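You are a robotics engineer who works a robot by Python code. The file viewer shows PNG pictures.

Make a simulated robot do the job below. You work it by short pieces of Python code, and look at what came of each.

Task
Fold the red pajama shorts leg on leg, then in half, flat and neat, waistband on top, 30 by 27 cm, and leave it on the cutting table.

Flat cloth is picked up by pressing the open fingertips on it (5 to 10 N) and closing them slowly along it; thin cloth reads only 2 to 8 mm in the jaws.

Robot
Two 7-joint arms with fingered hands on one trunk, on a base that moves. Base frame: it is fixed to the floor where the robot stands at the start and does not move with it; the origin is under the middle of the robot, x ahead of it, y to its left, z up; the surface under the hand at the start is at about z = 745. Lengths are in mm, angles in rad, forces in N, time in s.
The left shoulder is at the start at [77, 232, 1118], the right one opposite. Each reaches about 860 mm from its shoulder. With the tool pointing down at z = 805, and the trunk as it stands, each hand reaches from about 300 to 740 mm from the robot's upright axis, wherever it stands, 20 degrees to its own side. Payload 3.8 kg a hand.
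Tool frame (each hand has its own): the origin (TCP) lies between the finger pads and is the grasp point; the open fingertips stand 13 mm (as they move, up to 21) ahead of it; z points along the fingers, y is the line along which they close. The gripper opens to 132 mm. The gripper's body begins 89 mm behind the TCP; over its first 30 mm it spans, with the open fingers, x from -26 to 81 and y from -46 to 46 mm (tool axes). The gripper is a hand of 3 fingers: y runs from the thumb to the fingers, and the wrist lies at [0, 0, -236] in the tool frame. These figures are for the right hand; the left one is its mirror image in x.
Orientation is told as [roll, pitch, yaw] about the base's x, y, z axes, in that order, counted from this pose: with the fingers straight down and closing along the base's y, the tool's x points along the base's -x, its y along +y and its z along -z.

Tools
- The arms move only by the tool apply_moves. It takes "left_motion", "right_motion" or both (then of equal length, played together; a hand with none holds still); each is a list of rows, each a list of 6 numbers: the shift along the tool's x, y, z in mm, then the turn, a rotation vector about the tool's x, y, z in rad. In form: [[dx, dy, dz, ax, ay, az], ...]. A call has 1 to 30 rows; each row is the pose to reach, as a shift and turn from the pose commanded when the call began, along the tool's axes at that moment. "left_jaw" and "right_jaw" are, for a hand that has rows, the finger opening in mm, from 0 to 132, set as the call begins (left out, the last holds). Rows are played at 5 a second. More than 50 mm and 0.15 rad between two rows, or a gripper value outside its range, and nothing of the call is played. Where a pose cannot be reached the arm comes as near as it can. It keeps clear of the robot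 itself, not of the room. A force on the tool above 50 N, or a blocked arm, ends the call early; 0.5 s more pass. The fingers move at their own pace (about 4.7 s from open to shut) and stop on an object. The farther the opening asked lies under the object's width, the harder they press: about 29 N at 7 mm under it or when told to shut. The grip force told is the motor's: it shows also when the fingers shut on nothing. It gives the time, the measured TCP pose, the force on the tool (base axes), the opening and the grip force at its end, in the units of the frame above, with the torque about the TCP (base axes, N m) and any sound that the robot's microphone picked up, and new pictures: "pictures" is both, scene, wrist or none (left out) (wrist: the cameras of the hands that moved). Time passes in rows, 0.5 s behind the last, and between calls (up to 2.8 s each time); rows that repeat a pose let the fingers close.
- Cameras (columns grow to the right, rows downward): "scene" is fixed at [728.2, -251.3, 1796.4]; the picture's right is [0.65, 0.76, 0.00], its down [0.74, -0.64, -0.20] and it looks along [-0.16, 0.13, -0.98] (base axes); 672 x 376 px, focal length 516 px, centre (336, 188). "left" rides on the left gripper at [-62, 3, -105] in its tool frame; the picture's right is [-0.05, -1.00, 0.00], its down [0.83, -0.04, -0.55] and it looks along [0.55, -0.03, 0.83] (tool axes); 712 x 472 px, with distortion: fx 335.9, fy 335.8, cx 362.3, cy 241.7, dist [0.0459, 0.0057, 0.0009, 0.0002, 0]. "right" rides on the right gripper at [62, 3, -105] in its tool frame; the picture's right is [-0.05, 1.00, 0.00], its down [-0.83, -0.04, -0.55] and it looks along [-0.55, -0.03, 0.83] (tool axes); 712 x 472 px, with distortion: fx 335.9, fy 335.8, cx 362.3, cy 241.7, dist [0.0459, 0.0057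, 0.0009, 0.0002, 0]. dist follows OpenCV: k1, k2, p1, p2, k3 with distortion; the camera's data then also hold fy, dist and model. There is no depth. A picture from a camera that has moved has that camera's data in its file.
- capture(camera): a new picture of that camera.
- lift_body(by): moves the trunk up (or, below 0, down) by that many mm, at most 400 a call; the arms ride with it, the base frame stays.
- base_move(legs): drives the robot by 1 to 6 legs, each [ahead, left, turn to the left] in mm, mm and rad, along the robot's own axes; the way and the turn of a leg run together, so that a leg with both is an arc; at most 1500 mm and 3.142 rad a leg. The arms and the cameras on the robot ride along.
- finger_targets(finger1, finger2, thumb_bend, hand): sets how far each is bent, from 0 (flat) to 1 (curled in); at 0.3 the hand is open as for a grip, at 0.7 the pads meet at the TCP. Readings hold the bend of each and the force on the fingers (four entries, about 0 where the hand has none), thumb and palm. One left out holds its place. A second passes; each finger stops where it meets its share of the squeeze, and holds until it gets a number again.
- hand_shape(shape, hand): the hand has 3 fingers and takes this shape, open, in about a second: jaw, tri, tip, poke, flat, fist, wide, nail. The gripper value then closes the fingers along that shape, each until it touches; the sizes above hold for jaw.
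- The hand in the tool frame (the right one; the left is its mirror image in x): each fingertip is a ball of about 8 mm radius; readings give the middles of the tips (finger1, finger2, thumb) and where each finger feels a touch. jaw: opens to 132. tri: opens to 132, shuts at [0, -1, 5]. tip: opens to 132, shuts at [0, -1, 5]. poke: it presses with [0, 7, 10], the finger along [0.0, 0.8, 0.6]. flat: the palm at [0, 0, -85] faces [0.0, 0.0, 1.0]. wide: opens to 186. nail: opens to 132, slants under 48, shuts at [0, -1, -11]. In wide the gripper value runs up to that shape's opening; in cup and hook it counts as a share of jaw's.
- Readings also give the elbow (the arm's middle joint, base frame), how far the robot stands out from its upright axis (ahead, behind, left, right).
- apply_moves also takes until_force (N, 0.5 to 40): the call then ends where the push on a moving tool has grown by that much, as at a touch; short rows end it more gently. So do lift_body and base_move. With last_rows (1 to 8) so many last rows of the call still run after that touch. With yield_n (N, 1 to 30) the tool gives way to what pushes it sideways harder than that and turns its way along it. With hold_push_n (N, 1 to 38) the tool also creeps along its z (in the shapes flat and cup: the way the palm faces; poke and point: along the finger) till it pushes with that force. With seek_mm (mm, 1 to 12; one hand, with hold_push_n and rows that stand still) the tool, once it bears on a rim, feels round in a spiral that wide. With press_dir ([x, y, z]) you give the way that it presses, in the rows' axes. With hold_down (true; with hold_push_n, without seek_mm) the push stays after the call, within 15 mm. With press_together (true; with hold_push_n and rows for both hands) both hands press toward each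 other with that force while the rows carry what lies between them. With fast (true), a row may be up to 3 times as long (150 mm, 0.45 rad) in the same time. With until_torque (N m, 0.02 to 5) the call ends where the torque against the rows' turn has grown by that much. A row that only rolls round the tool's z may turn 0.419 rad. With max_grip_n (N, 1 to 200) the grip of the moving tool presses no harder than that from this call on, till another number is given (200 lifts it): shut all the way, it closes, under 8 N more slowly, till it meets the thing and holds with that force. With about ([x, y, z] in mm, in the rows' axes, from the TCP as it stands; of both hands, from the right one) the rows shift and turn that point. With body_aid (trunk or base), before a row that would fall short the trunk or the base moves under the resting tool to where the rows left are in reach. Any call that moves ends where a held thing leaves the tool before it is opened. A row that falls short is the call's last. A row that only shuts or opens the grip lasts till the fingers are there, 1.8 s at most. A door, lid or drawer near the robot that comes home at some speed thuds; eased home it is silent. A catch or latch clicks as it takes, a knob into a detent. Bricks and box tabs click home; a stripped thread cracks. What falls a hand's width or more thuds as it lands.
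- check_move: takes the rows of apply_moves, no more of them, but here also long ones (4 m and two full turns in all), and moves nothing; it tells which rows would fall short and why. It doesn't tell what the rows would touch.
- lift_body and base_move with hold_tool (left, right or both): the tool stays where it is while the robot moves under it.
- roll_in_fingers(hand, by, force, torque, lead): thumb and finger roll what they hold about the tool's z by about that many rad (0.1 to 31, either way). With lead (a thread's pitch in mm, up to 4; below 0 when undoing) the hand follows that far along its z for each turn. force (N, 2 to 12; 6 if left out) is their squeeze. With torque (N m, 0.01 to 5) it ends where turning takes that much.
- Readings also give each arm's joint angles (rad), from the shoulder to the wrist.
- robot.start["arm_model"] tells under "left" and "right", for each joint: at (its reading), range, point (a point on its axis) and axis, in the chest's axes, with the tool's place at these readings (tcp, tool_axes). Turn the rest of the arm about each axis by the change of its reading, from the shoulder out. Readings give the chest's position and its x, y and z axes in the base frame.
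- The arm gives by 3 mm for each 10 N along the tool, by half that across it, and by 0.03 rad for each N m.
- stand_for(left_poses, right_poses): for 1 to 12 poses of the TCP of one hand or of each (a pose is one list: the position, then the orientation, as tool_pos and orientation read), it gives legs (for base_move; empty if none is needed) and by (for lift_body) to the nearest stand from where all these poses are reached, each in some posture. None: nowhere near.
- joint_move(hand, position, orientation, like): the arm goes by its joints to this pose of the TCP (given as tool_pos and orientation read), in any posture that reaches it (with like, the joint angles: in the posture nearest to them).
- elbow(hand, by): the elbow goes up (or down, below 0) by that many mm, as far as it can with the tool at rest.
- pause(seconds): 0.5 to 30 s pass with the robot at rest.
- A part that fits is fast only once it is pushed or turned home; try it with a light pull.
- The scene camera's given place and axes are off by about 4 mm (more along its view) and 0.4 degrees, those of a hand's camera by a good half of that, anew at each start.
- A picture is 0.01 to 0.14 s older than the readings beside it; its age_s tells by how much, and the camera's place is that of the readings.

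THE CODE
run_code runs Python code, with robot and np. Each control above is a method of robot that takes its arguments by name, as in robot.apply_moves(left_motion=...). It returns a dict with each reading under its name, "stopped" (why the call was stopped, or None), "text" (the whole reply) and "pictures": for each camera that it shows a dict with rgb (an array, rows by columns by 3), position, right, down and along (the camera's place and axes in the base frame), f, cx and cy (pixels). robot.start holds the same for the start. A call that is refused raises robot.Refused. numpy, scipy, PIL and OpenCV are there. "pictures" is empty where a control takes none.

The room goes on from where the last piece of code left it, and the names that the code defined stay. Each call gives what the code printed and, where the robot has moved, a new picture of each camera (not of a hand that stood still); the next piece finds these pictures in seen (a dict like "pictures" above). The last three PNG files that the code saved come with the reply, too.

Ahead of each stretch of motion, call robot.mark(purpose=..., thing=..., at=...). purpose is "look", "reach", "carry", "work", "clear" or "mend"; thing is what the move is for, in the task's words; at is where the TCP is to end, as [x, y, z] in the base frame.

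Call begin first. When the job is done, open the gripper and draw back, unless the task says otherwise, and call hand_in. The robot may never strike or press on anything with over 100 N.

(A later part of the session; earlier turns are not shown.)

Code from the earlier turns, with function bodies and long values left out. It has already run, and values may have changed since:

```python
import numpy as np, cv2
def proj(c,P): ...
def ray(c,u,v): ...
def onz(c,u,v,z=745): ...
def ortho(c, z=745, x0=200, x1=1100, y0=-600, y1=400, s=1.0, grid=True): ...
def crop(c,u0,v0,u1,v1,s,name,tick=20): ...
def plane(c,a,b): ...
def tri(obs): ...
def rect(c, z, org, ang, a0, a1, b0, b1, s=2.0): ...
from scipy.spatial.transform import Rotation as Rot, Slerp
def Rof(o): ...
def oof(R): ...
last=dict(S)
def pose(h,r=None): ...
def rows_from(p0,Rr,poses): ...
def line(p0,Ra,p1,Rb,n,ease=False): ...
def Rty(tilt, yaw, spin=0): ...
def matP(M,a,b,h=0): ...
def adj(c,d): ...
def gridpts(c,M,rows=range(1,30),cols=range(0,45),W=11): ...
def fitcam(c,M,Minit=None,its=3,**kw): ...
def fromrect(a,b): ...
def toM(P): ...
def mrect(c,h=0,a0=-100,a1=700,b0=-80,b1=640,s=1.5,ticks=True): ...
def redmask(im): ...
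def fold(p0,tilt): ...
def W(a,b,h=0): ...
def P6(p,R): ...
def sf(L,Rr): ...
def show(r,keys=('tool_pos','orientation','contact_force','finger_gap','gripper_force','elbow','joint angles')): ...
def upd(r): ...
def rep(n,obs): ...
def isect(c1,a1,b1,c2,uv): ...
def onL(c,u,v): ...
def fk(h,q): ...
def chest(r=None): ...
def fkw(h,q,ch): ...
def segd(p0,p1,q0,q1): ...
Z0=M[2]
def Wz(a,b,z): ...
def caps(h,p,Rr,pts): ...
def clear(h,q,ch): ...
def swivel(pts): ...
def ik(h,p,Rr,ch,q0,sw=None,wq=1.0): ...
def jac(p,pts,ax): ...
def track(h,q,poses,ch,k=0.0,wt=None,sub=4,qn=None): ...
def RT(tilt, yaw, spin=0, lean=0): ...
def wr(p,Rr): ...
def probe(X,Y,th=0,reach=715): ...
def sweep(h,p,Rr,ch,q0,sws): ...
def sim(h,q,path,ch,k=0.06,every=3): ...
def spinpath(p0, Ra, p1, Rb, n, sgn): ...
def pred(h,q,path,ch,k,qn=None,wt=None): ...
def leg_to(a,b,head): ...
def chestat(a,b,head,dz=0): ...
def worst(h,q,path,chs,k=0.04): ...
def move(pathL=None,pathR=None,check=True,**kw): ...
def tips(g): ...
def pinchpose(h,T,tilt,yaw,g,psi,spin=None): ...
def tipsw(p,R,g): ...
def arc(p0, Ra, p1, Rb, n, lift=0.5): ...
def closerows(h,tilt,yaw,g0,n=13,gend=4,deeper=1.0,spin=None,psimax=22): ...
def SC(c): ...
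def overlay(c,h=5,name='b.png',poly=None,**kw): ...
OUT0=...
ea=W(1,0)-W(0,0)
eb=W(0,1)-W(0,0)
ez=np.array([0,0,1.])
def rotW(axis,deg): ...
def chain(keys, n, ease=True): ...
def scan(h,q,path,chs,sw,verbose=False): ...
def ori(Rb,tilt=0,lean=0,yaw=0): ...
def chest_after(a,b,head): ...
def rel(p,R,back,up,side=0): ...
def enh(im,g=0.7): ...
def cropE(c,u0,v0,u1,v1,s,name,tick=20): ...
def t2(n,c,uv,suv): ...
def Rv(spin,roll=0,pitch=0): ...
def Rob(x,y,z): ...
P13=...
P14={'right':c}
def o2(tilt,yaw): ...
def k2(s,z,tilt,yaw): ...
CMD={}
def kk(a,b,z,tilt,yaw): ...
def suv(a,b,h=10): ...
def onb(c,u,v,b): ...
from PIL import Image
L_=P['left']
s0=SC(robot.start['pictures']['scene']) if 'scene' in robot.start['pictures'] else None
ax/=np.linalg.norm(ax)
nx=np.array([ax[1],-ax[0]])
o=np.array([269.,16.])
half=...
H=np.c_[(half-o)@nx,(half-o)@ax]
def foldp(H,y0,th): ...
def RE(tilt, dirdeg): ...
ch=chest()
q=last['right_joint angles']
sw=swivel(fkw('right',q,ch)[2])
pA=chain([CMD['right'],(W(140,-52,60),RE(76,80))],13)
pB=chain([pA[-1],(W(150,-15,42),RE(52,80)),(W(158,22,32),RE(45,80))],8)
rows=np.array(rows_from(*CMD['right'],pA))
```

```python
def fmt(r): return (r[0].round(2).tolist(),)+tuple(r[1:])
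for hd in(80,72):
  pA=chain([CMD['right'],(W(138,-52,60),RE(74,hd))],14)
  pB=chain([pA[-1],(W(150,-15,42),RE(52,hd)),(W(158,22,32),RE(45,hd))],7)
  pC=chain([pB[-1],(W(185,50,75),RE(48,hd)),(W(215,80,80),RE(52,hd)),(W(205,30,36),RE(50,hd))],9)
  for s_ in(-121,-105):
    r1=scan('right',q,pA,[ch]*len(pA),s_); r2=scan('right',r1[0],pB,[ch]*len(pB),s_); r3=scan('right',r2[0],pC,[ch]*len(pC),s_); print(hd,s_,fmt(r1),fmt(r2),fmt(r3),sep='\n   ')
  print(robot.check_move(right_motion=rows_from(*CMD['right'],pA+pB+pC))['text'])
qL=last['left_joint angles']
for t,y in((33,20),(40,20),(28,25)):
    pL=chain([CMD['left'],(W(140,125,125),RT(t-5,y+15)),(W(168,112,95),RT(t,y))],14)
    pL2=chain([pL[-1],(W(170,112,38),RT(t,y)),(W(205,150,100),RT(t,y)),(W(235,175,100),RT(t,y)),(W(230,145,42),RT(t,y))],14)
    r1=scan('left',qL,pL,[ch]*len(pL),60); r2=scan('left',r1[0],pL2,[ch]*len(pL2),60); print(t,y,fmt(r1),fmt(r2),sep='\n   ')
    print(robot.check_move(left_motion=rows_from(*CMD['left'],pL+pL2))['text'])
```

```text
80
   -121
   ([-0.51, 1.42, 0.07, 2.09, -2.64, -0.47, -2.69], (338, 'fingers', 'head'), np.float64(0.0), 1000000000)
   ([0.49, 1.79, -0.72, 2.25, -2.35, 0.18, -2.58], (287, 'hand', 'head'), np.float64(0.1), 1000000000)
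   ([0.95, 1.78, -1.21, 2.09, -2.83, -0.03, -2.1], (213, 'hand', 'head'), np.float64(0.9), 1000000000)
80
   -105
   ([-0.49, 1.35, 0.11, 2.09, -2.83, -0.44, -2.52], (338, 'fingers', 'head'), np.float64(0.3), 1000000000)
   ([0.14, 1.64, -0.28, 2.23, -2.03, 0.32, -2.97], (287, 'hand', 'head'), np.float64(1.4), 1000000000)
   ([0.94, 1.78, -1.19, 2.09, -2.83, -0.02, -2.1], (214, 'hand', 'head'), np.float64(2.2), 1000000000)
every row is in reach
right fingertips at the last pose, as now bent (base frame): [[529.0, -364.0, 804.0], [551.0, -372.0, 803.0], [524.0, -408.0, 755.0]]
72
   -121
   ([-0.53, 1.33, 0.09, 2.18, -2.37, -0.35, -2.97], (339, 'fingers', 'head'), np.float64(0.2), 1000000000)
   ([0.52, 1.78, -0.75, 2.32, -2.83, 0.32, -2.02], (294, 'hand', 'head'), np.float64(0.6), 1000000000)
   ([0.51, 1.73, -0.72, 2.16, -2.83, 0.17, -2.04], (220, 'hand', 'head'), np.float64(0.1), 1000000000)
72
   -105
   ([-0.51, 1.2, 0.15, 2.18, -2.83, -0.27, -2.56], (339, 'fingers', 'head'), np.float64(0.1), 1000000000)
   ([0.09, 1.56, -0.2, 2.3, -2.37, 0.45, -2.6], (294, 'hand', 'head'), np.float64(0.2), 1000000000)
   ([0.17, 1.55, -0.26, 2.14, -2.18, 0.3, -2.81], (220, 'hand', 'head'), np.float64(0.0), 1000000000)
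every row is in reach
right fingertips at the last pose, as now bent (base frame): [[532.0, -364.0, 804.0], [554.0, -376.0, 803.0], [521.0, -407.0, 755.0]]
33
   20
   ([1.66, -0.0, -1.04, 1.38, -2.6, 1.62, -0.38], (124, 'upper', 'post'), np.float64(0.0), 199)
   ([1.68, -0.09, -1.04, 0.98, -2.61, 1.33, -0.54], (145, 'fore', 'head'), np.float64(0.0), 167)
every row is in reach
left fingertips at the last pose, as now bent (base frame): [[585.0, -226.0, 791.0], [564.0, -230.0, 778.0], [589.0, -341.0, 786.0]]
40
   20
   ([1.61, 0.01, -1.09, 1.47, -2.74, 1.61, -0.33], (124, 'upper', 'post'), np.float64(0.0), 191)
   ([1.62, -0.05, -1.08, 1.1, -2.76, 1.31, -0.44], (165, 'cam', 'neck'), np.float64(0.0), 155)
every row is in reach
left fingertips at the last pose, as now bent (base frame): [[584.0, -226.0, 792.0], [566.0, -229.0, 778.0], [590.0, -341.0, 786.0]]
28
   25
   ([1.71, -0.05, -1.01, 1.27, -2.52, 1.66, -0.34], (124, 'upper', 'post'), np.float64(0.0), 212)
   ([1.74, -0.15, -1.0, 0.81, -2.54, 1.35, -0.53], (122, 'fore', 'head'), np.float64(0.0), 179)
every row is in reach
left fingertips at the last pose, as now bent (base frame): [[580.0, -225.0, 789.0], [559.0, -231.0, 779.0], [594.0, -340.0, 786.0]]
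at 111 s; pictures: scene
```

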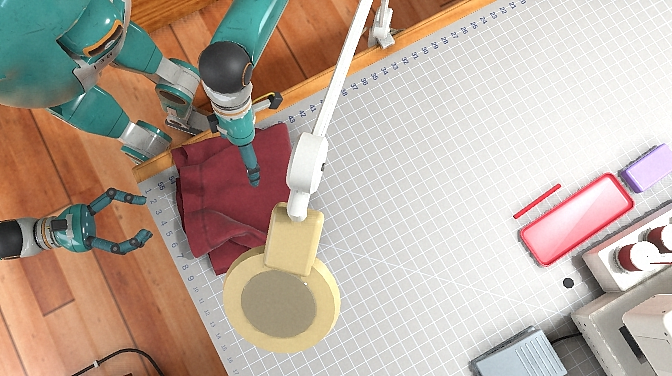

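```python
def RF(tilt,dirdeg): return RE(tilt,dirdeg)@np.diag([-1,-1,1.])
for hd in(80,90,100):
  pA=chain([CMD['right'],(W(140,-52,62),RF(72,hd))],15)
  pB=chain([pA[-1],(W(150,-15,42),RF(52,hd)),(W(156,22,32),RF(45,hd))],7)
  pC=chain([pB[-1],(W(185,50,75),RF(48,hd)),(W(215,80,80),RF(52,hd)),(W(205,30,36),RF(50,hd))],9)
  for s_ in(-110,-85,-60):
    r1=scan('right',q,pA,[ch]*len(pA),s_); r2=scan('right',r1[0],pB,[ch]*len(pB),s_); r3=scan('right',r2[0],pC,[ch]*len(pC),s_); print(hd,s_,fmt(r1),fmt(r2),fmt(r3),sep='\n   ')
  print(robot.check_move(right_motion=rows_from(*CMD['right'],(pA+pB+pC)[1:]))['text'])
print(robot.start['arm_model']['right']['range'])
```

```text
80
   -110
   ([-0.52, 1.38, 0.15, 2.1, -2.83, -0.41, 0.65], (336, 'fingers', 'head'), np.float64(0.2), 1000000000)
   ([0.13, 1.64, -0.26, 2.23, -2.03, 0.32, 0.16], (288, 'hand', 'head'), np.float64(0.3), 1000000000)
   ([0.26, 1.62, -0.37, 2.06, -1.49, 0.23, -0.38], (213, 'hand', 'head'), np.float64(0.0), 1000000000)
80
   -85
   ([-0.52, 1.37, 0.14, 2.1, -2.83, -0.4, 0.64], (335, 'fingers', 'head'), np.float64(0.8), 1000000000)
   ([0.04, 1.26, 0.04, 2.23, -1.91, 0.7, -0.15], (288, 'hand', 'head'), np.float64(1.0), 1000000000)
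   ([0.13, 1.27, 0.01, 2.05, -1.68, 0.61, -0.4], (213, 'hand', 'head'), np.float64(0.0), 1000000000)
80
   -60
   ([-0.52, 1.37, 0.14, 2.11, -2.83, -0.4, 0.64], (335, 'fingers', 'head'), np.float64(1.4), 1000000000)
   ([0.11, 0.89, 0.22, 2.23, -1.96, 1.08, -0.34], (288, 'hand', 'head'), np.float64(1.8), 1000000000)
   ([0.18, 0.91, 0.22, 2.06, -1.82, 0.99, -0.5], (213, 'hand', 'head'), np.float64(0.0), 1000000000)
every row is in reach
right fingertips at the last pose, as now bent (base frame): [[535.0, -411.0, 755.0], [513.0, -401.0, 754.0], [540.0, -369.0, 805.0]]
90
   -110
   ([-0.45, 1.54, 0.05, 1.98, -2.83, -0.62, 0.67], (335, 'fingers', 'head'), np.float64(0.3), 1000000000)
   ([1.97, 1.79, -2.33, 2.16, -2.83, -0.08, 0.93], (277, 'fore', 'head'), np.float64(0.8), 1000000000)
   ([1.69, 1.75, -2.02, 1.98, -2.83, -0.26, 0.95], (204, 'hand', 'head'), np.float64(6.5), 1000000000)
90
   -85
   ([-0.45, 1.54, 0.05, 1.98, -2.83, -0.61, 0.66], (335, 'fingers', 'head'), np.float64(0.9), 1000000000)
   ([1.95, 1.79, -2.31, 2.16, -2.83, -0.08, 0.93], (278, 'hand', 'head'), np.float64(1.5), 1000000000)
   ([1.67, 1.76, -2.0, 1.98, -2.83, -0.25, 0.95], (205, 'hand', 'head'), np.float64(6.5), 1000000000)
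90
   -60
   ([-0.45, 1.54, 0.05, 1.98, -2.83, -0.61, 0.66], (334, 'fingers', 'head'), np.float64(1.4), 1000000000)
   ([1.93, 1.79, -2.29, 2.17, -2.83, -0.07, 0.93], (278, 'fore', 'head'), np.float64(2.2), 1000000000)
   ([1.65, 1.76, -1.98, 1.98, -2.83, -0.25, 0.95], (205, 'hand', 'head'), np.float64(6.6), 1000000000)
right hand would fall short: row 23, 24 (row 23: joint 3, 5 at its end (1 is at the shoulder); short by 10.0 mm and 0.0 rad; another posture of the arm reaches the last pose; with body_aid the robot looks for a place from which the rows are in reach)
right fingertips at the last pose, as now bent (base frame): [[539.0, -410.0, 755.0], [515.0, -404.0, 754.0], [536.0, -367.0, 805.0]]
100
   -110
   ([-0.23, 1.69, -0.21, 1.87, -2.83, -0.82, 0.66], (334, 'cam', 'head'), np.float64(0.4), 1000000000)
   ([2.13, 1.7, -2.54, 2.05, -2.83, -0.27, 0.85], (267, 'fore', 'head'), np.float64(6.8), 1000000000)
   ([2.0, 1.66, -2.39, 1.84, -2.83, -0.47, 0.89], (193, 'hand', 'head'), np.float64(16.4), 1000000000)
100
   -85
   ([-0.23, 1.69, -0.21, 1.87, -2.83, -0.81, 0.66], (334, 'cam', 'head'), np.float64(1.0), 1000000000)
   ([2.13, 1.7, -2.54, 2.05, -2.83, -0.27, 0.84], (267, 'fore', 'head'), np.float64(6.8), 1000000000)
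   ([2.0, 1.66, -2.38, 1.85, -2.83, -0.47, 0.89], (194, 'hand', 'head'), np.float64(16.4), 1000000000)
100
   -60
   ([-0.23, 1.68, -0.21, 1.87, -2.83, -0.81, 0.66], (334, 'cam', 'head'), np.float64(1.5), 1000000000)
   ([2.13, 1.7, -2.54, 2.05, -2.83, -0.27, 0.84], (267, 'fore', 'head'), np.float64(6.9), 1000000000)
   ([1.99, 1.66, -2.37, 1.85, -2.83, -0.47, 0.89], (194, 'hand', 'head'), np.float64(16.5), 1000000000)
every row is in reach
right fingertips at the last pose, as now bent (base frame): [[542.0, -408.0, 755.0], [518.0, -407.0, 754.0], [531.0, -367.0, 805.0]]
[[-1.15192, 2.96706], [-0.40143, 2.56563], [-2.56563, 2.56563], [0.03491, 2.51327], [-2.86234, 2.86234], [-2.00713, 2.00713], [-3.00197, 3.00197]]
at 111 s; pictures: scene
```

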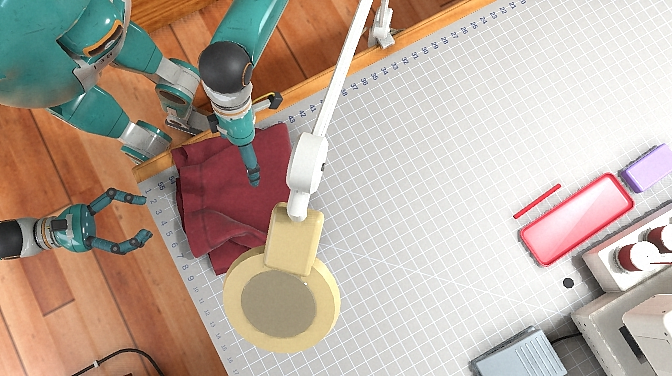

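```python
hd=74
pA=chain([CMD['right'],(W(108,-52,72),RF(72,hd)@Rot.from_euler('z',0,degrees=True).as_matrix() if False else Slerp([0,1],Rot.from_matrix([CMD['right'][1],RF(64,hd)]))(0.56).as_matrix()),(W(140,-38,54),RF(64,hd))],15)
pB=chain([pA[-1],(W(148,-10,40),RF(50,hd)),(W(156,22,32),RF(45,hd))],7)
rows=np.array(rows_from(*CMD['right'],pA)); print(np.round(np.linalg.norm(np.diff(rows[:,3:],axis=0),axis=1),3).max())
r1=scan('right',q,pA,[ch]*len(pA),-118,True); r2=scan('right',r1[0],pB,[ch]*len(pB),-110,True)
for p,R in pA[6::2]:
    print([ (toM(x).round().tolist(),round(x[2]-Z0)) for x in [p+R@np.array(v) for v in([12,28,4],[-12,28,4],[0,42,-17],[0,60,-46],[0,46,-100],[81,0,-105])]])
```

```text
0.141
    [ 73. -42.] 831 el [ -91. -486.] 1025 wr [  -4. -265.] 843 (354, 'fingers', 'head') [-0.55  1.16 -0.06  2.27 -2.38 -0.53 -1.56]
    [ 77. -44.] 829 el [ -91. -487.] 1028 wr [  -3. -266.] 847 (353, 'fingers', 'head') [-0.56  1.16 -0.04  2.28 -2.35 -0.51 -1.5 ]
    [ 82. -47.] 828 el [ -91. -488.] 1033 wr [  -1. -267.] 852 (352, 'fingers', 'head') [-0.58  1.17 -0.01  2.29 -2.3  -0.48 -1.42]
    [ 87. -49.] 826 el [ -89. -488.] 1038 wr [   1. -267.] 858 (351, 'fingers', 'head') [-0.59  1.18  0.01  2.3  -2.25 -0.44 -1.33]
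    [ 93. -51.] 825 el [ -86. -488.] 1044 wr [   5. -267.] 864 (350, 'fingers', 'head') [-0.61  1.2   0.04  2.31 -2.19 -0.41 -1.24]
    [ 98. -52.] 822 el [ -81. -488.] 1050 wr [  11. -266.] 871 (348, 'fingers', 'head') [-0.62  1.22  0.07  2.32 -2.12 -0.37 -1.15]
    [104. -53.] 820 el [ -73. -486.] 1057 wr [  17. -264.] 879 (346, 'fingers', 'head') [-0.63  1.25  0.1   2.32 -2.05 -0.33 -1.05]
    [110. -52.] 818 el [ -65. -484.] 1064 wr [  25. -262.] 885 (345, 'fingers', 'head') [-0.63  1.28  0.12  2.32 -1.98 -0.3  -0.95]
    [115. -50.] 815 el [ -56. -481.] 1069 wr [  33. -259.] 890 (343, 'fingers', 'head') [-0.63  1.32  0.14  2.32 -1.93 -0.27 -0.85]
    [120. -49.] 812 el [ -47. -478.] 1074 wr [  42. -256.] 894 (341, 'fingers', 'head') [-0.62  1.35  0.15  2.31 -1.91 -0.24 -0.73]
    [125. -47.] 810 el [ -39. -475.] 1078 wr [  51. -253.] 897 (340, 'fingers', 'head') [-0.61  1.37  0.16  2.3  -1.91 -0.22 -0.59]
    [130. -45.] 807 el [ -30. -471.] 1081 wr [  60. -250.] 900 (339, 'fingers', 'head') [-0.6   1.4   0.17  2.28 -1.94 -0.2  -0.44]
    [134. -43.] 804 el [ -23. -467.] 1083 wr [  68. -247.] 902 (338, 'fingers', 'head') [-0.58  1.43  0.17  2.27 -2.   -0.18 -0.26]
    [137. -40.] 802 el [ -16. -464.] 1085 wr [  75. -245.] 903 (337, 'fingers', 'head') [-0.56  1.45  0.16  2.25 -2.08 -0.16 -0.09]
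    [140. -38.] 800 el [ -11. -461.] 1086 wr [  81. -242.] 904 (336, 'fingers', 'head') [-0.54  1.46  0.16  2.24 -2.15 -0.16  0.06]
    [142. -32.] 797 el [ -15. -462.] 1073 wr [  85. -231.] 911 (336, 'fingers', 'head') [-0.49  1.42  0.17  2.26 -2.83 -0.03  0.75]
    [144. -24.] 792 el [  -4. -456.] 1071 wr [  89. -215.] 921 (333, 'fingers', 'head') [-0.43  1.44  0.16  2.27 -2.15  0.1   0.11]
    [147. -14.] 788 el [  17. -443.] 1079 wr [  95. -194.] 933 (324, 'hand', 'head') [-0.34  1.51  0.12  2.29 -2.32  0.2   0.35]
    [150.  -4.] 784 el [  35. -430.] 1083 wr [ 100. -176.] 939 (315, 'hand', 'head') [-0.23  1.56  0.03  2.29 -2.35  0.27  0.45]
    [152.   6.] 781 el [  49. -418.] 1084 wr [ 104. -161.] 941 (307, 'hand', 'head') [-0.1   1.6  -0.08  2.29 -2.38  0.31  0.52]
    [154.  15.] 779 el [  61. -407.] 1086 wr [ 107. -148.] 944 (300, 'hand', 'head') [ 0.03  1.62 -0.19  2.29 -2.39  0.35  0.56]
    [156.  22.] 778 el [  69. -399.] 1087 wr [ 110. -139.] 945 (293, 'hand', 'head') [ 0.14  1.64 -0.29  2.29 -2.39  0.37  0.59]
[([131.0, -62.0], 62), ([114.0, -60.0], 46), ([123.0, -86.0], 50), ([124.0, -120.0], 45), ([95.0, -162.0], 68), ([123.0, -154.0], 157)]
[([138.0, -61.0], 51), ([118.0, -57.0], 39), ([126.0, -84.0], 40), ([123.0, -118.0], 35), ([99.0, -159.0], 64), ([147.0, -155.0], 143)]
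[([143.0, -58.0], 41), ([121.0, -53.0], 33), ([128.0, -80.0], 33), ([123.0, -114.0], 28), ([103.0, -155.0], 60), ([167.0, -155.0], 128)]
[([147.0, -54.0], 33), ([124.0, -48.0], 30), ([130.0, -75.0], 27), ([122.0, -108.0], 23), ([107.0, -149.0], 58), ([182.0, -153.0], 112)]
[([149.0, -50.0], 27), ([126.0, -43.0], 27), ([131.0, -70.0], 24), ([121.0, -103.0], 20), ([110.0, -144.0], 56), ([192.0, -151.0], 100)]
at 111 s; pictures: none, as the robot has not moved
```

```python
robot.mark(purpose='reach',thing='waistband of the red pajama shorts',at=W(156,22,32).round().tolist())
r=move(None,pA,right_jaw=40,pictures='both')
P={k:robot.capture(camera=k)['pictures'][k] for k in ['scene','left','right']}
sN=SC(P['scene']); overlay(sN,h=18,a1=360,b1=400,a0=-100,b0=-160,s=2.2)
Image.fromarray(np.ascontiguousarray(np.rot90(cv2.resize(enh(P['right']['rgb'],0.9),None,fx=2,fy=2,interpolation=cv2.INTER_CUBIC),-1))).save('right_c.png')
```

```text
t 114.1 stopped None
left {'tool_pos': [431.1, -215.8, 897.1], 'orientation': [-0.216, 0.173, 1.286], 'contact_force': [-0.2, 0.4, -0.3], 'finger_gap': 96.6, 'gripper_force': 0.1, 'elbow': [223.1, 71.1, 1049.0], 'joint angles': [1.773, 0.461, -0.995, 1.644, -1.768, 1.569, 0.773]} M [ 70.5 180.2]
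right {'tool_pos': [452.1, -444.5, 800.3], 'orientation': [-1.112, -0.005, 2.648], 'contact_force': [-0.6, -1.4, 0.0], 'finger_gap': 39.7, 'gripper_force': 0.0, 'elbow': [264.8, -802.1, 1135.1], 'joint angles': [-0.651, 1.702, 0.127, 2.234, -1.723, -0.391, -0.269]} M [139.5 -38.8]
[-36.4, -321.2, 0.458] [0.2, -304.2, 1095.9] [[0.8169, 0.4025, -0.4132], [-0.442, 0.897, 0.0], [0.3706, 0.1826, 0.9107]] [-396.0, 86.0]
right swivel -134 elbowM [  32. -428.] (336, 'fingers', 'head')
at 114 s; pictures: scene, right, b.png, right_c.png
```

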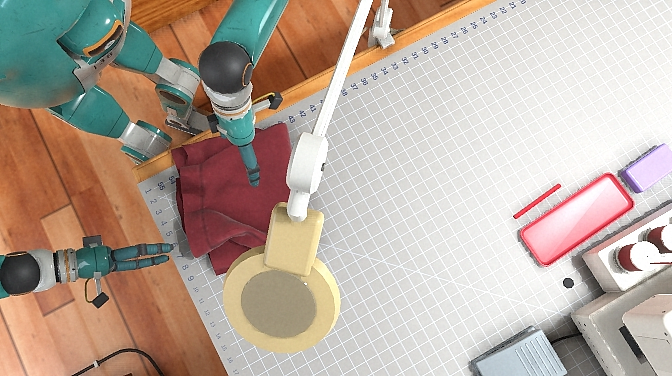

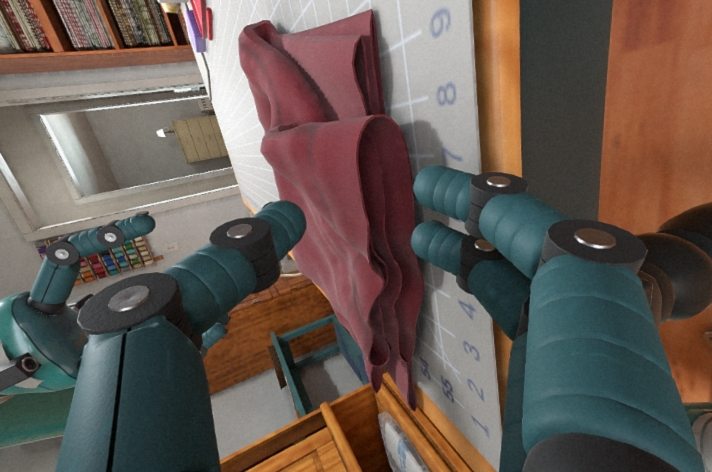

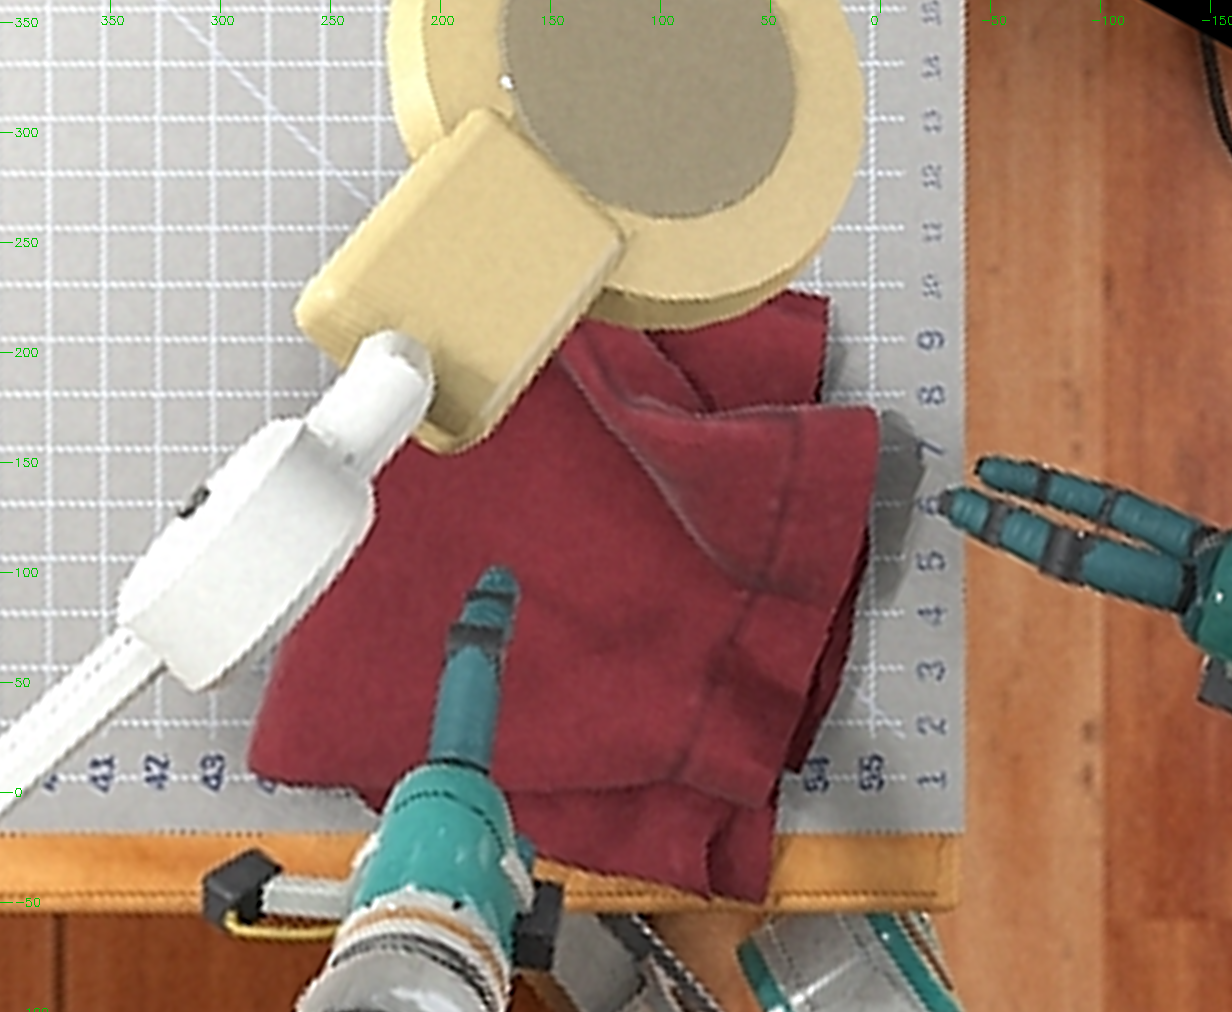

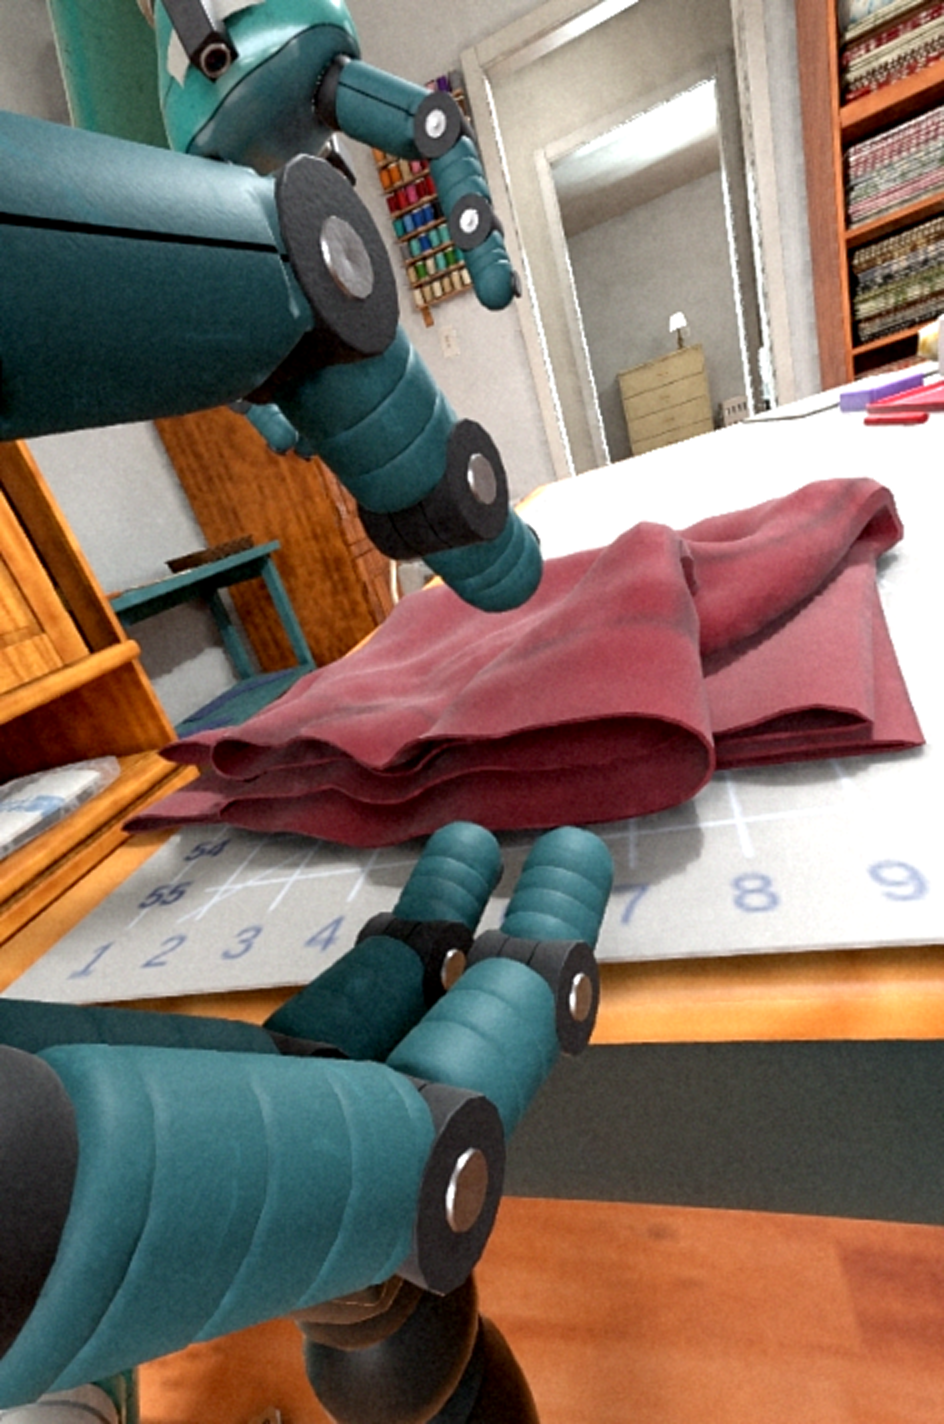

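```python
R_=P['right']
def onplane(c,u,v,p0,n):
    d=ray(c,u,v); o=np.array(c['position']); return o+d*((p0-o)@n)/(d@n)
nb=np.sin(np.radians(8))*ea+np.cos(np.radians(8))*eb
for nm,(x,y) in dict(loop=(712,750),top=(640,715),top2=(540,725),bot1=(680,802),bot2=(620,822),bot3=(540,831),bot4=(440,836),l3=(560,765)).items():
    u,v=y/2,(944-x)/2
    print(nm,[(toM(p).round().tolist(),round(p[2]-Z0,1)) for p in [onplane(R_,u,v,W(172,b0,0),nb) for b0 in(-3,1,5)]])
for nm,(x,y) in dict(hem_low=(922,743),hem_top=(872,722),hem_l=(715,765),peak=(655,525),foldend=(900,525),foldtop=(860,480)).items():
    u,v=y/2,(944-x)/2
    print(nm,[(toM(onz(R_,u,v,Z0+h)).round().tolist(),h) for h in(2,10,15,25,35,45,50)])
# grid check of the camera
for nm,(x,y) in dict(g7=(633,866),g8=(745,857),g9=(868,848)).items(): print(nm,toM(onz(R_,y/2,(944-x)/2,Z0)).round(1))
t2('peak',R_,(263,144),(247,231))
im=cv2.resize(enh(R_['rgb'][0:260,220:480],0.8),None,fx=5,fy=5,interpolation=cv2.INTER_CUBIC); Image.fromarray(np.ascontiguousarray(np.rot90(im,-1))).save('z.png')
overlay(R_,h=0,a1=360,b1=400,s=2.4,name='br.png')
print(robot.check_move(right_motion=rows_from(*CMD['right'],pB+chain([pB[-1],(W(185,50,75),RF(48,hd)),(W(215,80,80),RF(52,hd)),(W(205,30,36),RF(50,hd))],12)))['text'])
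```

```text
loop [([176.0, -4.0], np.float64(24.5)), ([176.0, 0.0], np.float64(22.5)), ([176.0, 4.0], np.float64(20.5))]
top [([162.0, -2.0], np.float64(35.0)), ([162.0, 2.0], np.float64(33.3)), ([162.0, 6.0], np.float64(31.6))]
top2 [([139.0, 2.0], np.float64(35.6)), ([138.0, 6.0], np.float64(33.9)), ([137.0, 10.0], np.float64(32.2))]
bot1 [([167.0, -2.0], np.float64(11.7)), ([167.0, 2.0], np.float64(9.3)), ([167.0, 6.0], np.float64(6.9))]
bot2 [([152.0, -0.0], np.float64(7.0)), ([151.0, 4.0], np.float64(4.5)), ([151.0, 8.0], np.float64(2.0))]
bot3 [([131.0, 3.0], np.float64(5.4)), ([129.0, 7.0], np.float64(2.9)), ([128.0, 11.0], np.float64(0.3))]
bot4 [([101.0, 7.0], np.float64(5.4)), ([99.0, 11.0], np.float64(2.8)), ([97.0, 16.0], np.float64(0.3))]
l3 [([141.0, 1.0], np.float64(24.2)), ([140.0, 6.0], np.float64(22.2)), ([139.0, 10.0], np.float64(20.2))]
hem_low [([224.0, 28.0], 2), ([220.0, 13.0], 10), ([217.0, 4.0], 15), ([212.0, -15.0], 25), ([206.0, -33.0], 35), ([201.0, -51.0], 45), ([198.0, -61.0], 50)]
hem_top [([218.0, 43.0], 2), ([214.0, 27.0], 10), ([212.0, 17.0], 15), ([207.0, -3.0], 25), ([202.0, -23.0], 35), ([198.0, -43.0], 45), ([195.0, -53.0], 50)]
hem_l [([177.0, 32.0], 2), ([176.0, 17.0], 10), ([176.0, 7.0], 15), ([176.0, -12.0], 25), ([175.0, -30.0], 35), ([175.0, -49.0], 45), ([175.0, -59.0], 50)]
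peak [([171.0, 490.0], 2), ([171.0, 436.0], 10), ([171.0, 403.0], 15), ([171.0, 336.0], 25), ([172.0, 269.0], 35), ([172.0, 202.0], 45), ([172.0, 168.0], 50)]
foldend [([289.0, 266.0], 2), ([279.0, 231.0], 10), ([273.0, 209.0], 15), ([261.0, 166.0], 25), ([249.0, 122.0], 35), ([237.0, 79.0], 45), ([231.0, 57.0], 50)]
foldtop [([314.0, 438.0], 2), ([303.0, 388.0], 10), ([295.0, 358.0], 15), ([280.0, 296.0], 25), ([265.0, 234.0], 35), ([251.0, 173.0], 45), ([243.0, 142.0], 50)]
g7 [153.7  -9.1]
g8 [178.4  -9.9]
g9 [202.2 -10.8]
peak [177.7 119.6] h 55.8 [5.3 5.3]
every row is in reach
right fingertips at the last pose, as now bent (base frame): [[534.0, -409.0, 758.0], [513.0, -398.0, 758.0], [541.0, -372.0, 802.0]]
at 114 s; pictures: scene, z.png, br.png
```

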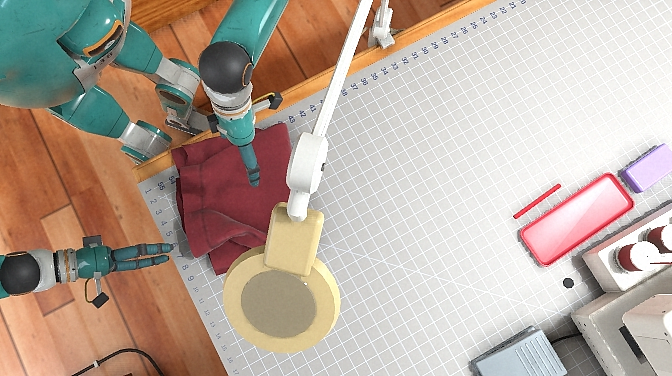

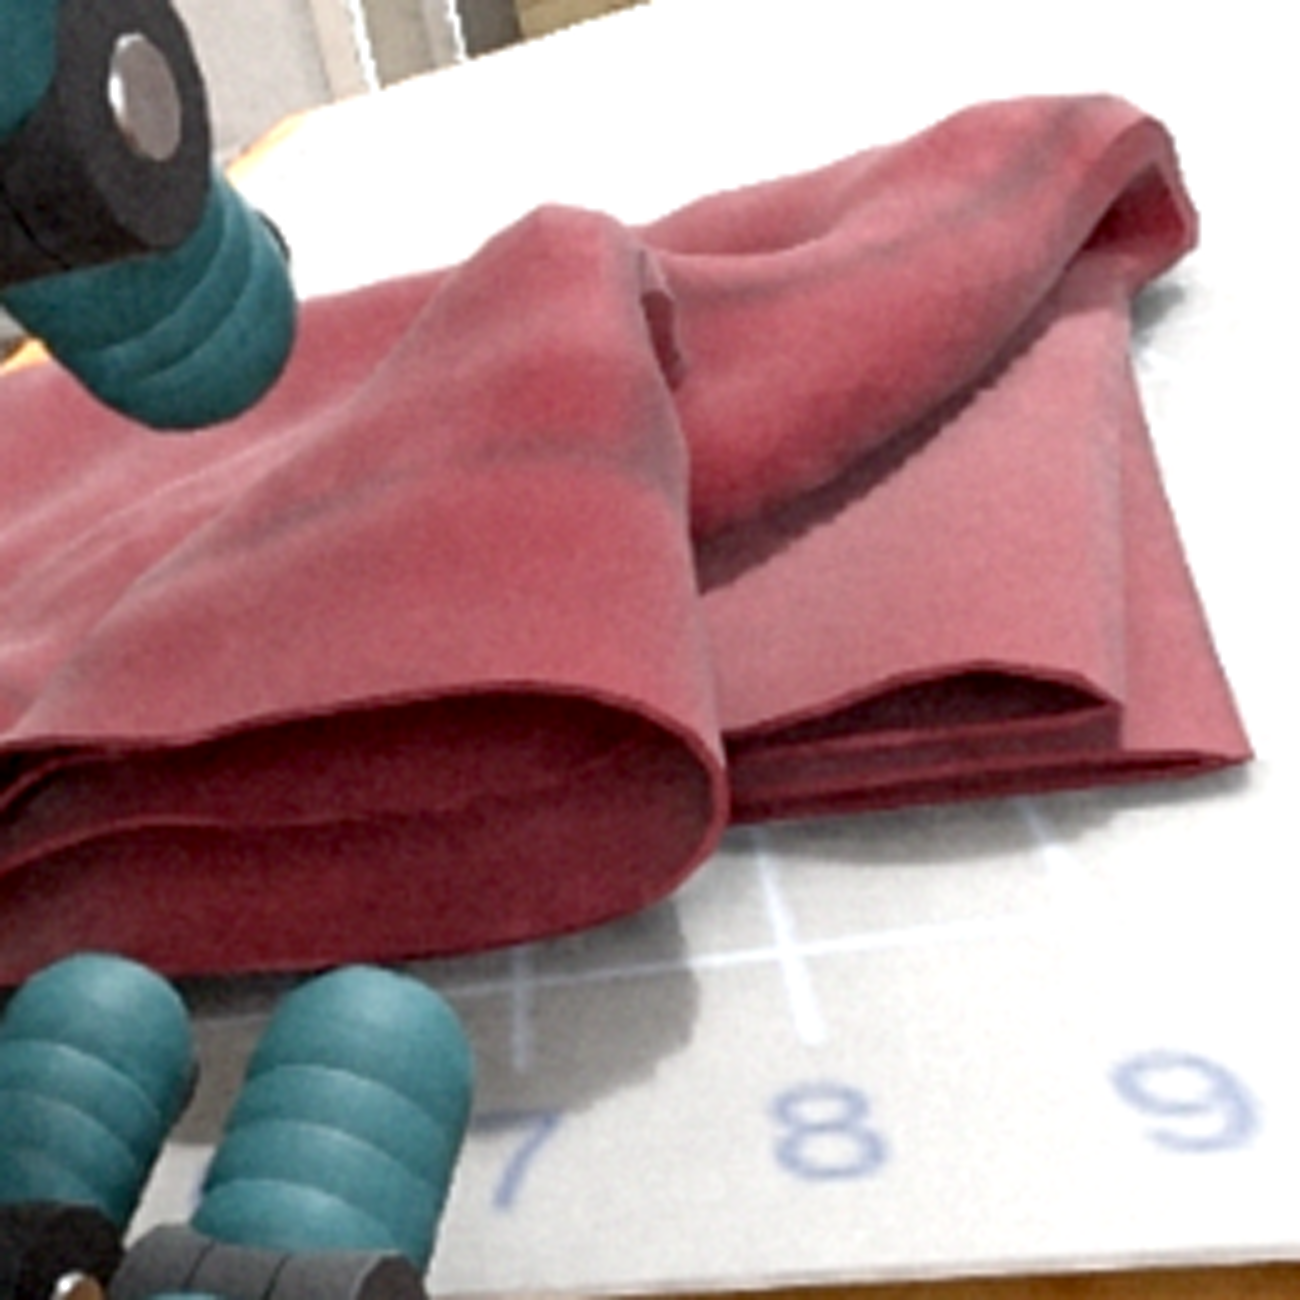

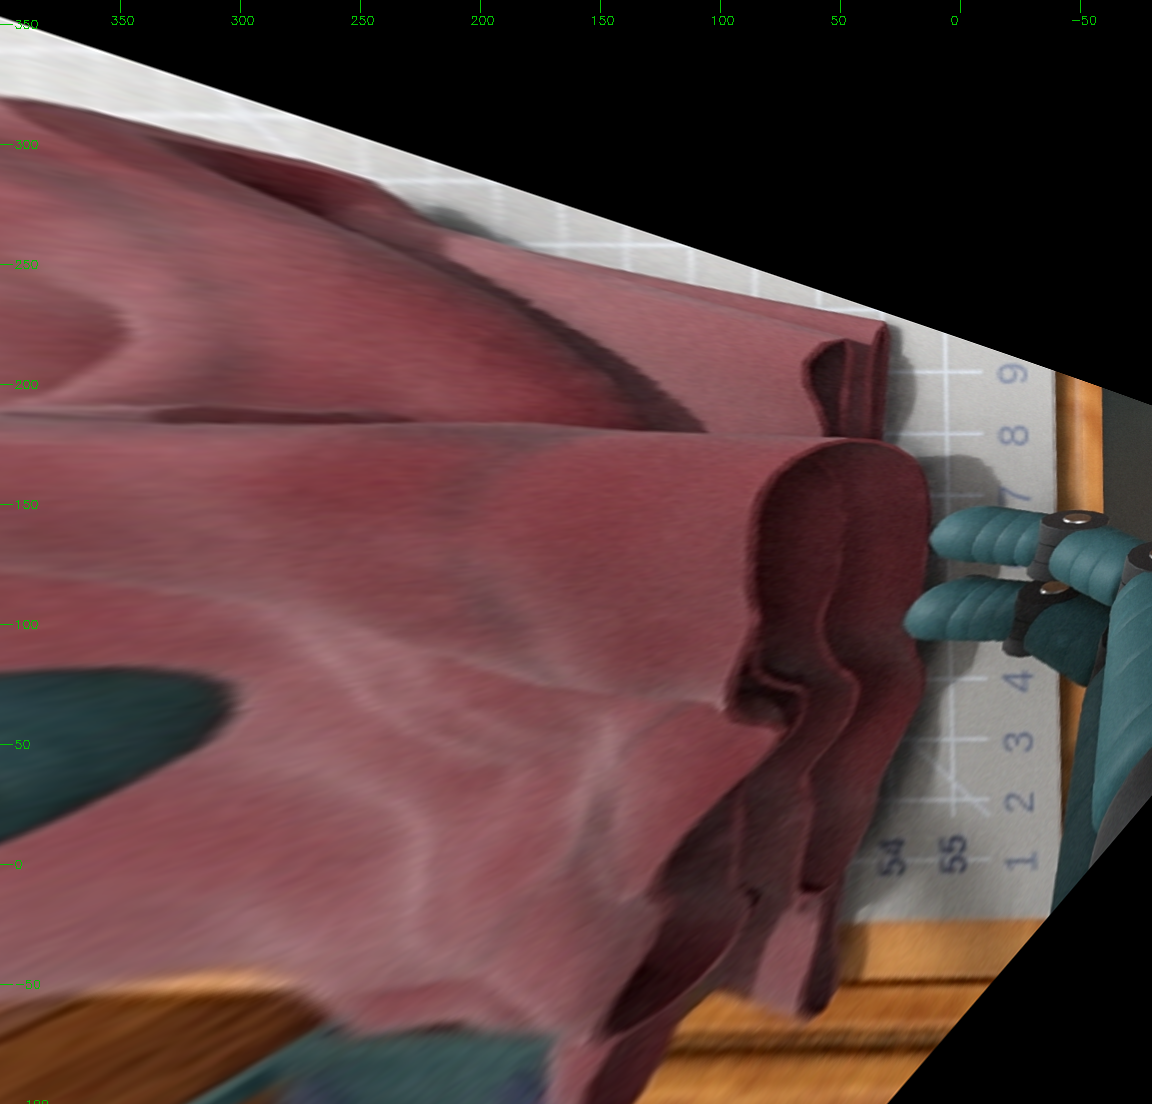

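```python
Rg_=RF(47,hd)
pIn=chain([CMD['right'],(W(147,-16,43),RF(53,hd)),(W(150,6,39.5),Rg_),(W(151,37,39.8),Rg_)],12)
for p,R in pIn:
    print([ (toM(x).round().tolist(),round(x[2]-Z0)) for x in [p+R@np.array(v) for v in([12,21,5],[-12,21,5],[0,37,-17],[0,57,-44],[0,-21.5,4])]])
print(robot.check_move(right_motion=rows_from(*CMD['right'],pIn))['text'])
rows=np.array(rows_from(*CMD['right'],pIn)); print(np.round(np.linalg.norm(np.diff(np.r_[np.zeros((1,3)),rows[:,3:]],axis=0),axis=1),3).max())
robot.mark(purpose='reach',thing='waistband of the red pajama shorts',at=pIn[-1][0].round().tolist())
r=move(None,pIn,right_jaw=26,pictures='both')
def look(h=18,rot=-1,left=False):
    global P,sN,R_,L_
    P={k:robot.capture(camera=k)['pictures'][k] for k in ['scene','left','right']}
    sN=SC(P['scene']); R_=P['right']; L_=P['left']; overlay(sN,h=h,a1=360,b1=400,a0=-100,b0=-100,s=2.2)
    Image.fromarray(np.ascontiguousarray(np.rot90(cv2.resize(enh(R_['rgb'],0.9),None,fx=2,fy=2,interpolation=cv2.INTER_CUBIC),rot))).save('right_c.png')
    if left: Image.fromarray(cv2.resize(enh(L_['rgb'],0.9),None,fx=2,fy=2,interpolation=cv2.INTER_CUBIC)).save('left_c.png')
look()
```

```text
[([152.0, -43.0], 31), ([128.0, -36.0], 31), ([133.0, -66.0], 27), ([123.0, -97.0], 22), ([145.0, -21.0], 69)]
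[([153.0, -39.0], 28), ([130.0, -33.0], 28), ([134.0, -62.0], 25), ([125.0, -94.0], 22), ([147.0, -16.0], 65)]
[([154.0, -34.0], 26), ([131.0, -28.0], 26), ([135.0, -57.0], 24), ([126.0, -90.0], 22), ([149.0, -10.0], 62)]
[([156.0, -29.0], 24), ([133.0, -22.0], 24), ([137.0, -52.0], 24), ([128.0, -84.0], 23), ([151.0, -2.0], 58)]
[([157.0, -23.0], 22), ([134.0, -16.0], 22), ([138.0, -45.0], 23), ([129.0, -78.0], 25), ([153.0, 5.0], 56)]
[([158.0, -15.0], 21), ([135.0, -9.0], 21), ([139.0, -38.0], 23), ([130.0, -70.0], 26), ([154.0, 14.0], 54)]
[([159.0, -8.0], 21), ([135.0, -1.0], 21), ([140.0, -31.0], 24), ([130.0, -63.0], 28), ([155.0, 22.0], 53)]
[([159.0, -0.0], 21), ([136.0, 6.0], 21), ([140.0, -23.0], 24), ([131.0, -55.0], 28), ([155.0, 30.0], 53)]
[([159.0, 7.0], 21), ([136.0, 14.0], 21), ([140.0, -16.0], 24), ([131.0, -48.0], 28), ([156.0, 37.0], 53)]
[([160.0, 13.0], 21), ([137.0, 20.0], 21), ([141.0, -9.0], 24), ([131.0, -41.0], 28), ([156.0, 44.0], 53)]
[([160.0, 19.0], 21), ([137.0, 26.0], 21), ([141.0, -4.0], 24), ([131.0, -36.0], 28), ([156.0, 50.0], 53)]
[([160.0, 23.0], 21), ([137.0, 30.0], 21), ([141.0, 1.0], 24), ([131.0, -31.0], 28), ([156.0, 54.0], 53)]
every row is in reach
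right fingertips at the last pose, as now bent (base frame): [[482.0, -392.0, 762.0], [461.0, -381.0, 762.0], [490.0, -353.0, 805.0]]
0.055
t 116.9 stopped None
left {'tool_pos': [431.0, -215.9, 897.1], 'orientation': [-0.216, 0.173, 1.286], 'contact_force': [-0.1, 0.3, -0.1], 'finger_gap': 96.6, 'gripper_force': 0.1, 'elbow': [223.1, 71.1, 1049.0], 'joint angles': [1.775, 0.461, -0.993, 1.646, -1.766, 1.569, 0.773]} M [ 70.5 180.1]
right {'tool_pos': [479.2, -373.1, 786.3], 'orientation': [-0.822, -0.002, 2.649], 'contact_force': [-0.7, -1.4, -0.1], 'finger_gap': 25.9, 'gripper_force': 0.0, 'elbow': [374.1, -680.1, 1201.9], 'joint angles': [-0.698, 2.246, 0.291, 2.253, -0.75, -0.41, -0.737]} M [150.9  36.7]
[-36.4, -321.2, 0.458] [0.1, -304.4, 1095.5] [[0.8165, 0.4024, -0.414], [-0.442, 0.897, 0.0], [0.3713, 0.183, 0.9103]] [-396.0, 86.0]
right swivel -144 elbowM [ 113. -286.] (289, 'hand', 'head')
at 117 s; pictures: scene, right, b.png, right_c.png
```

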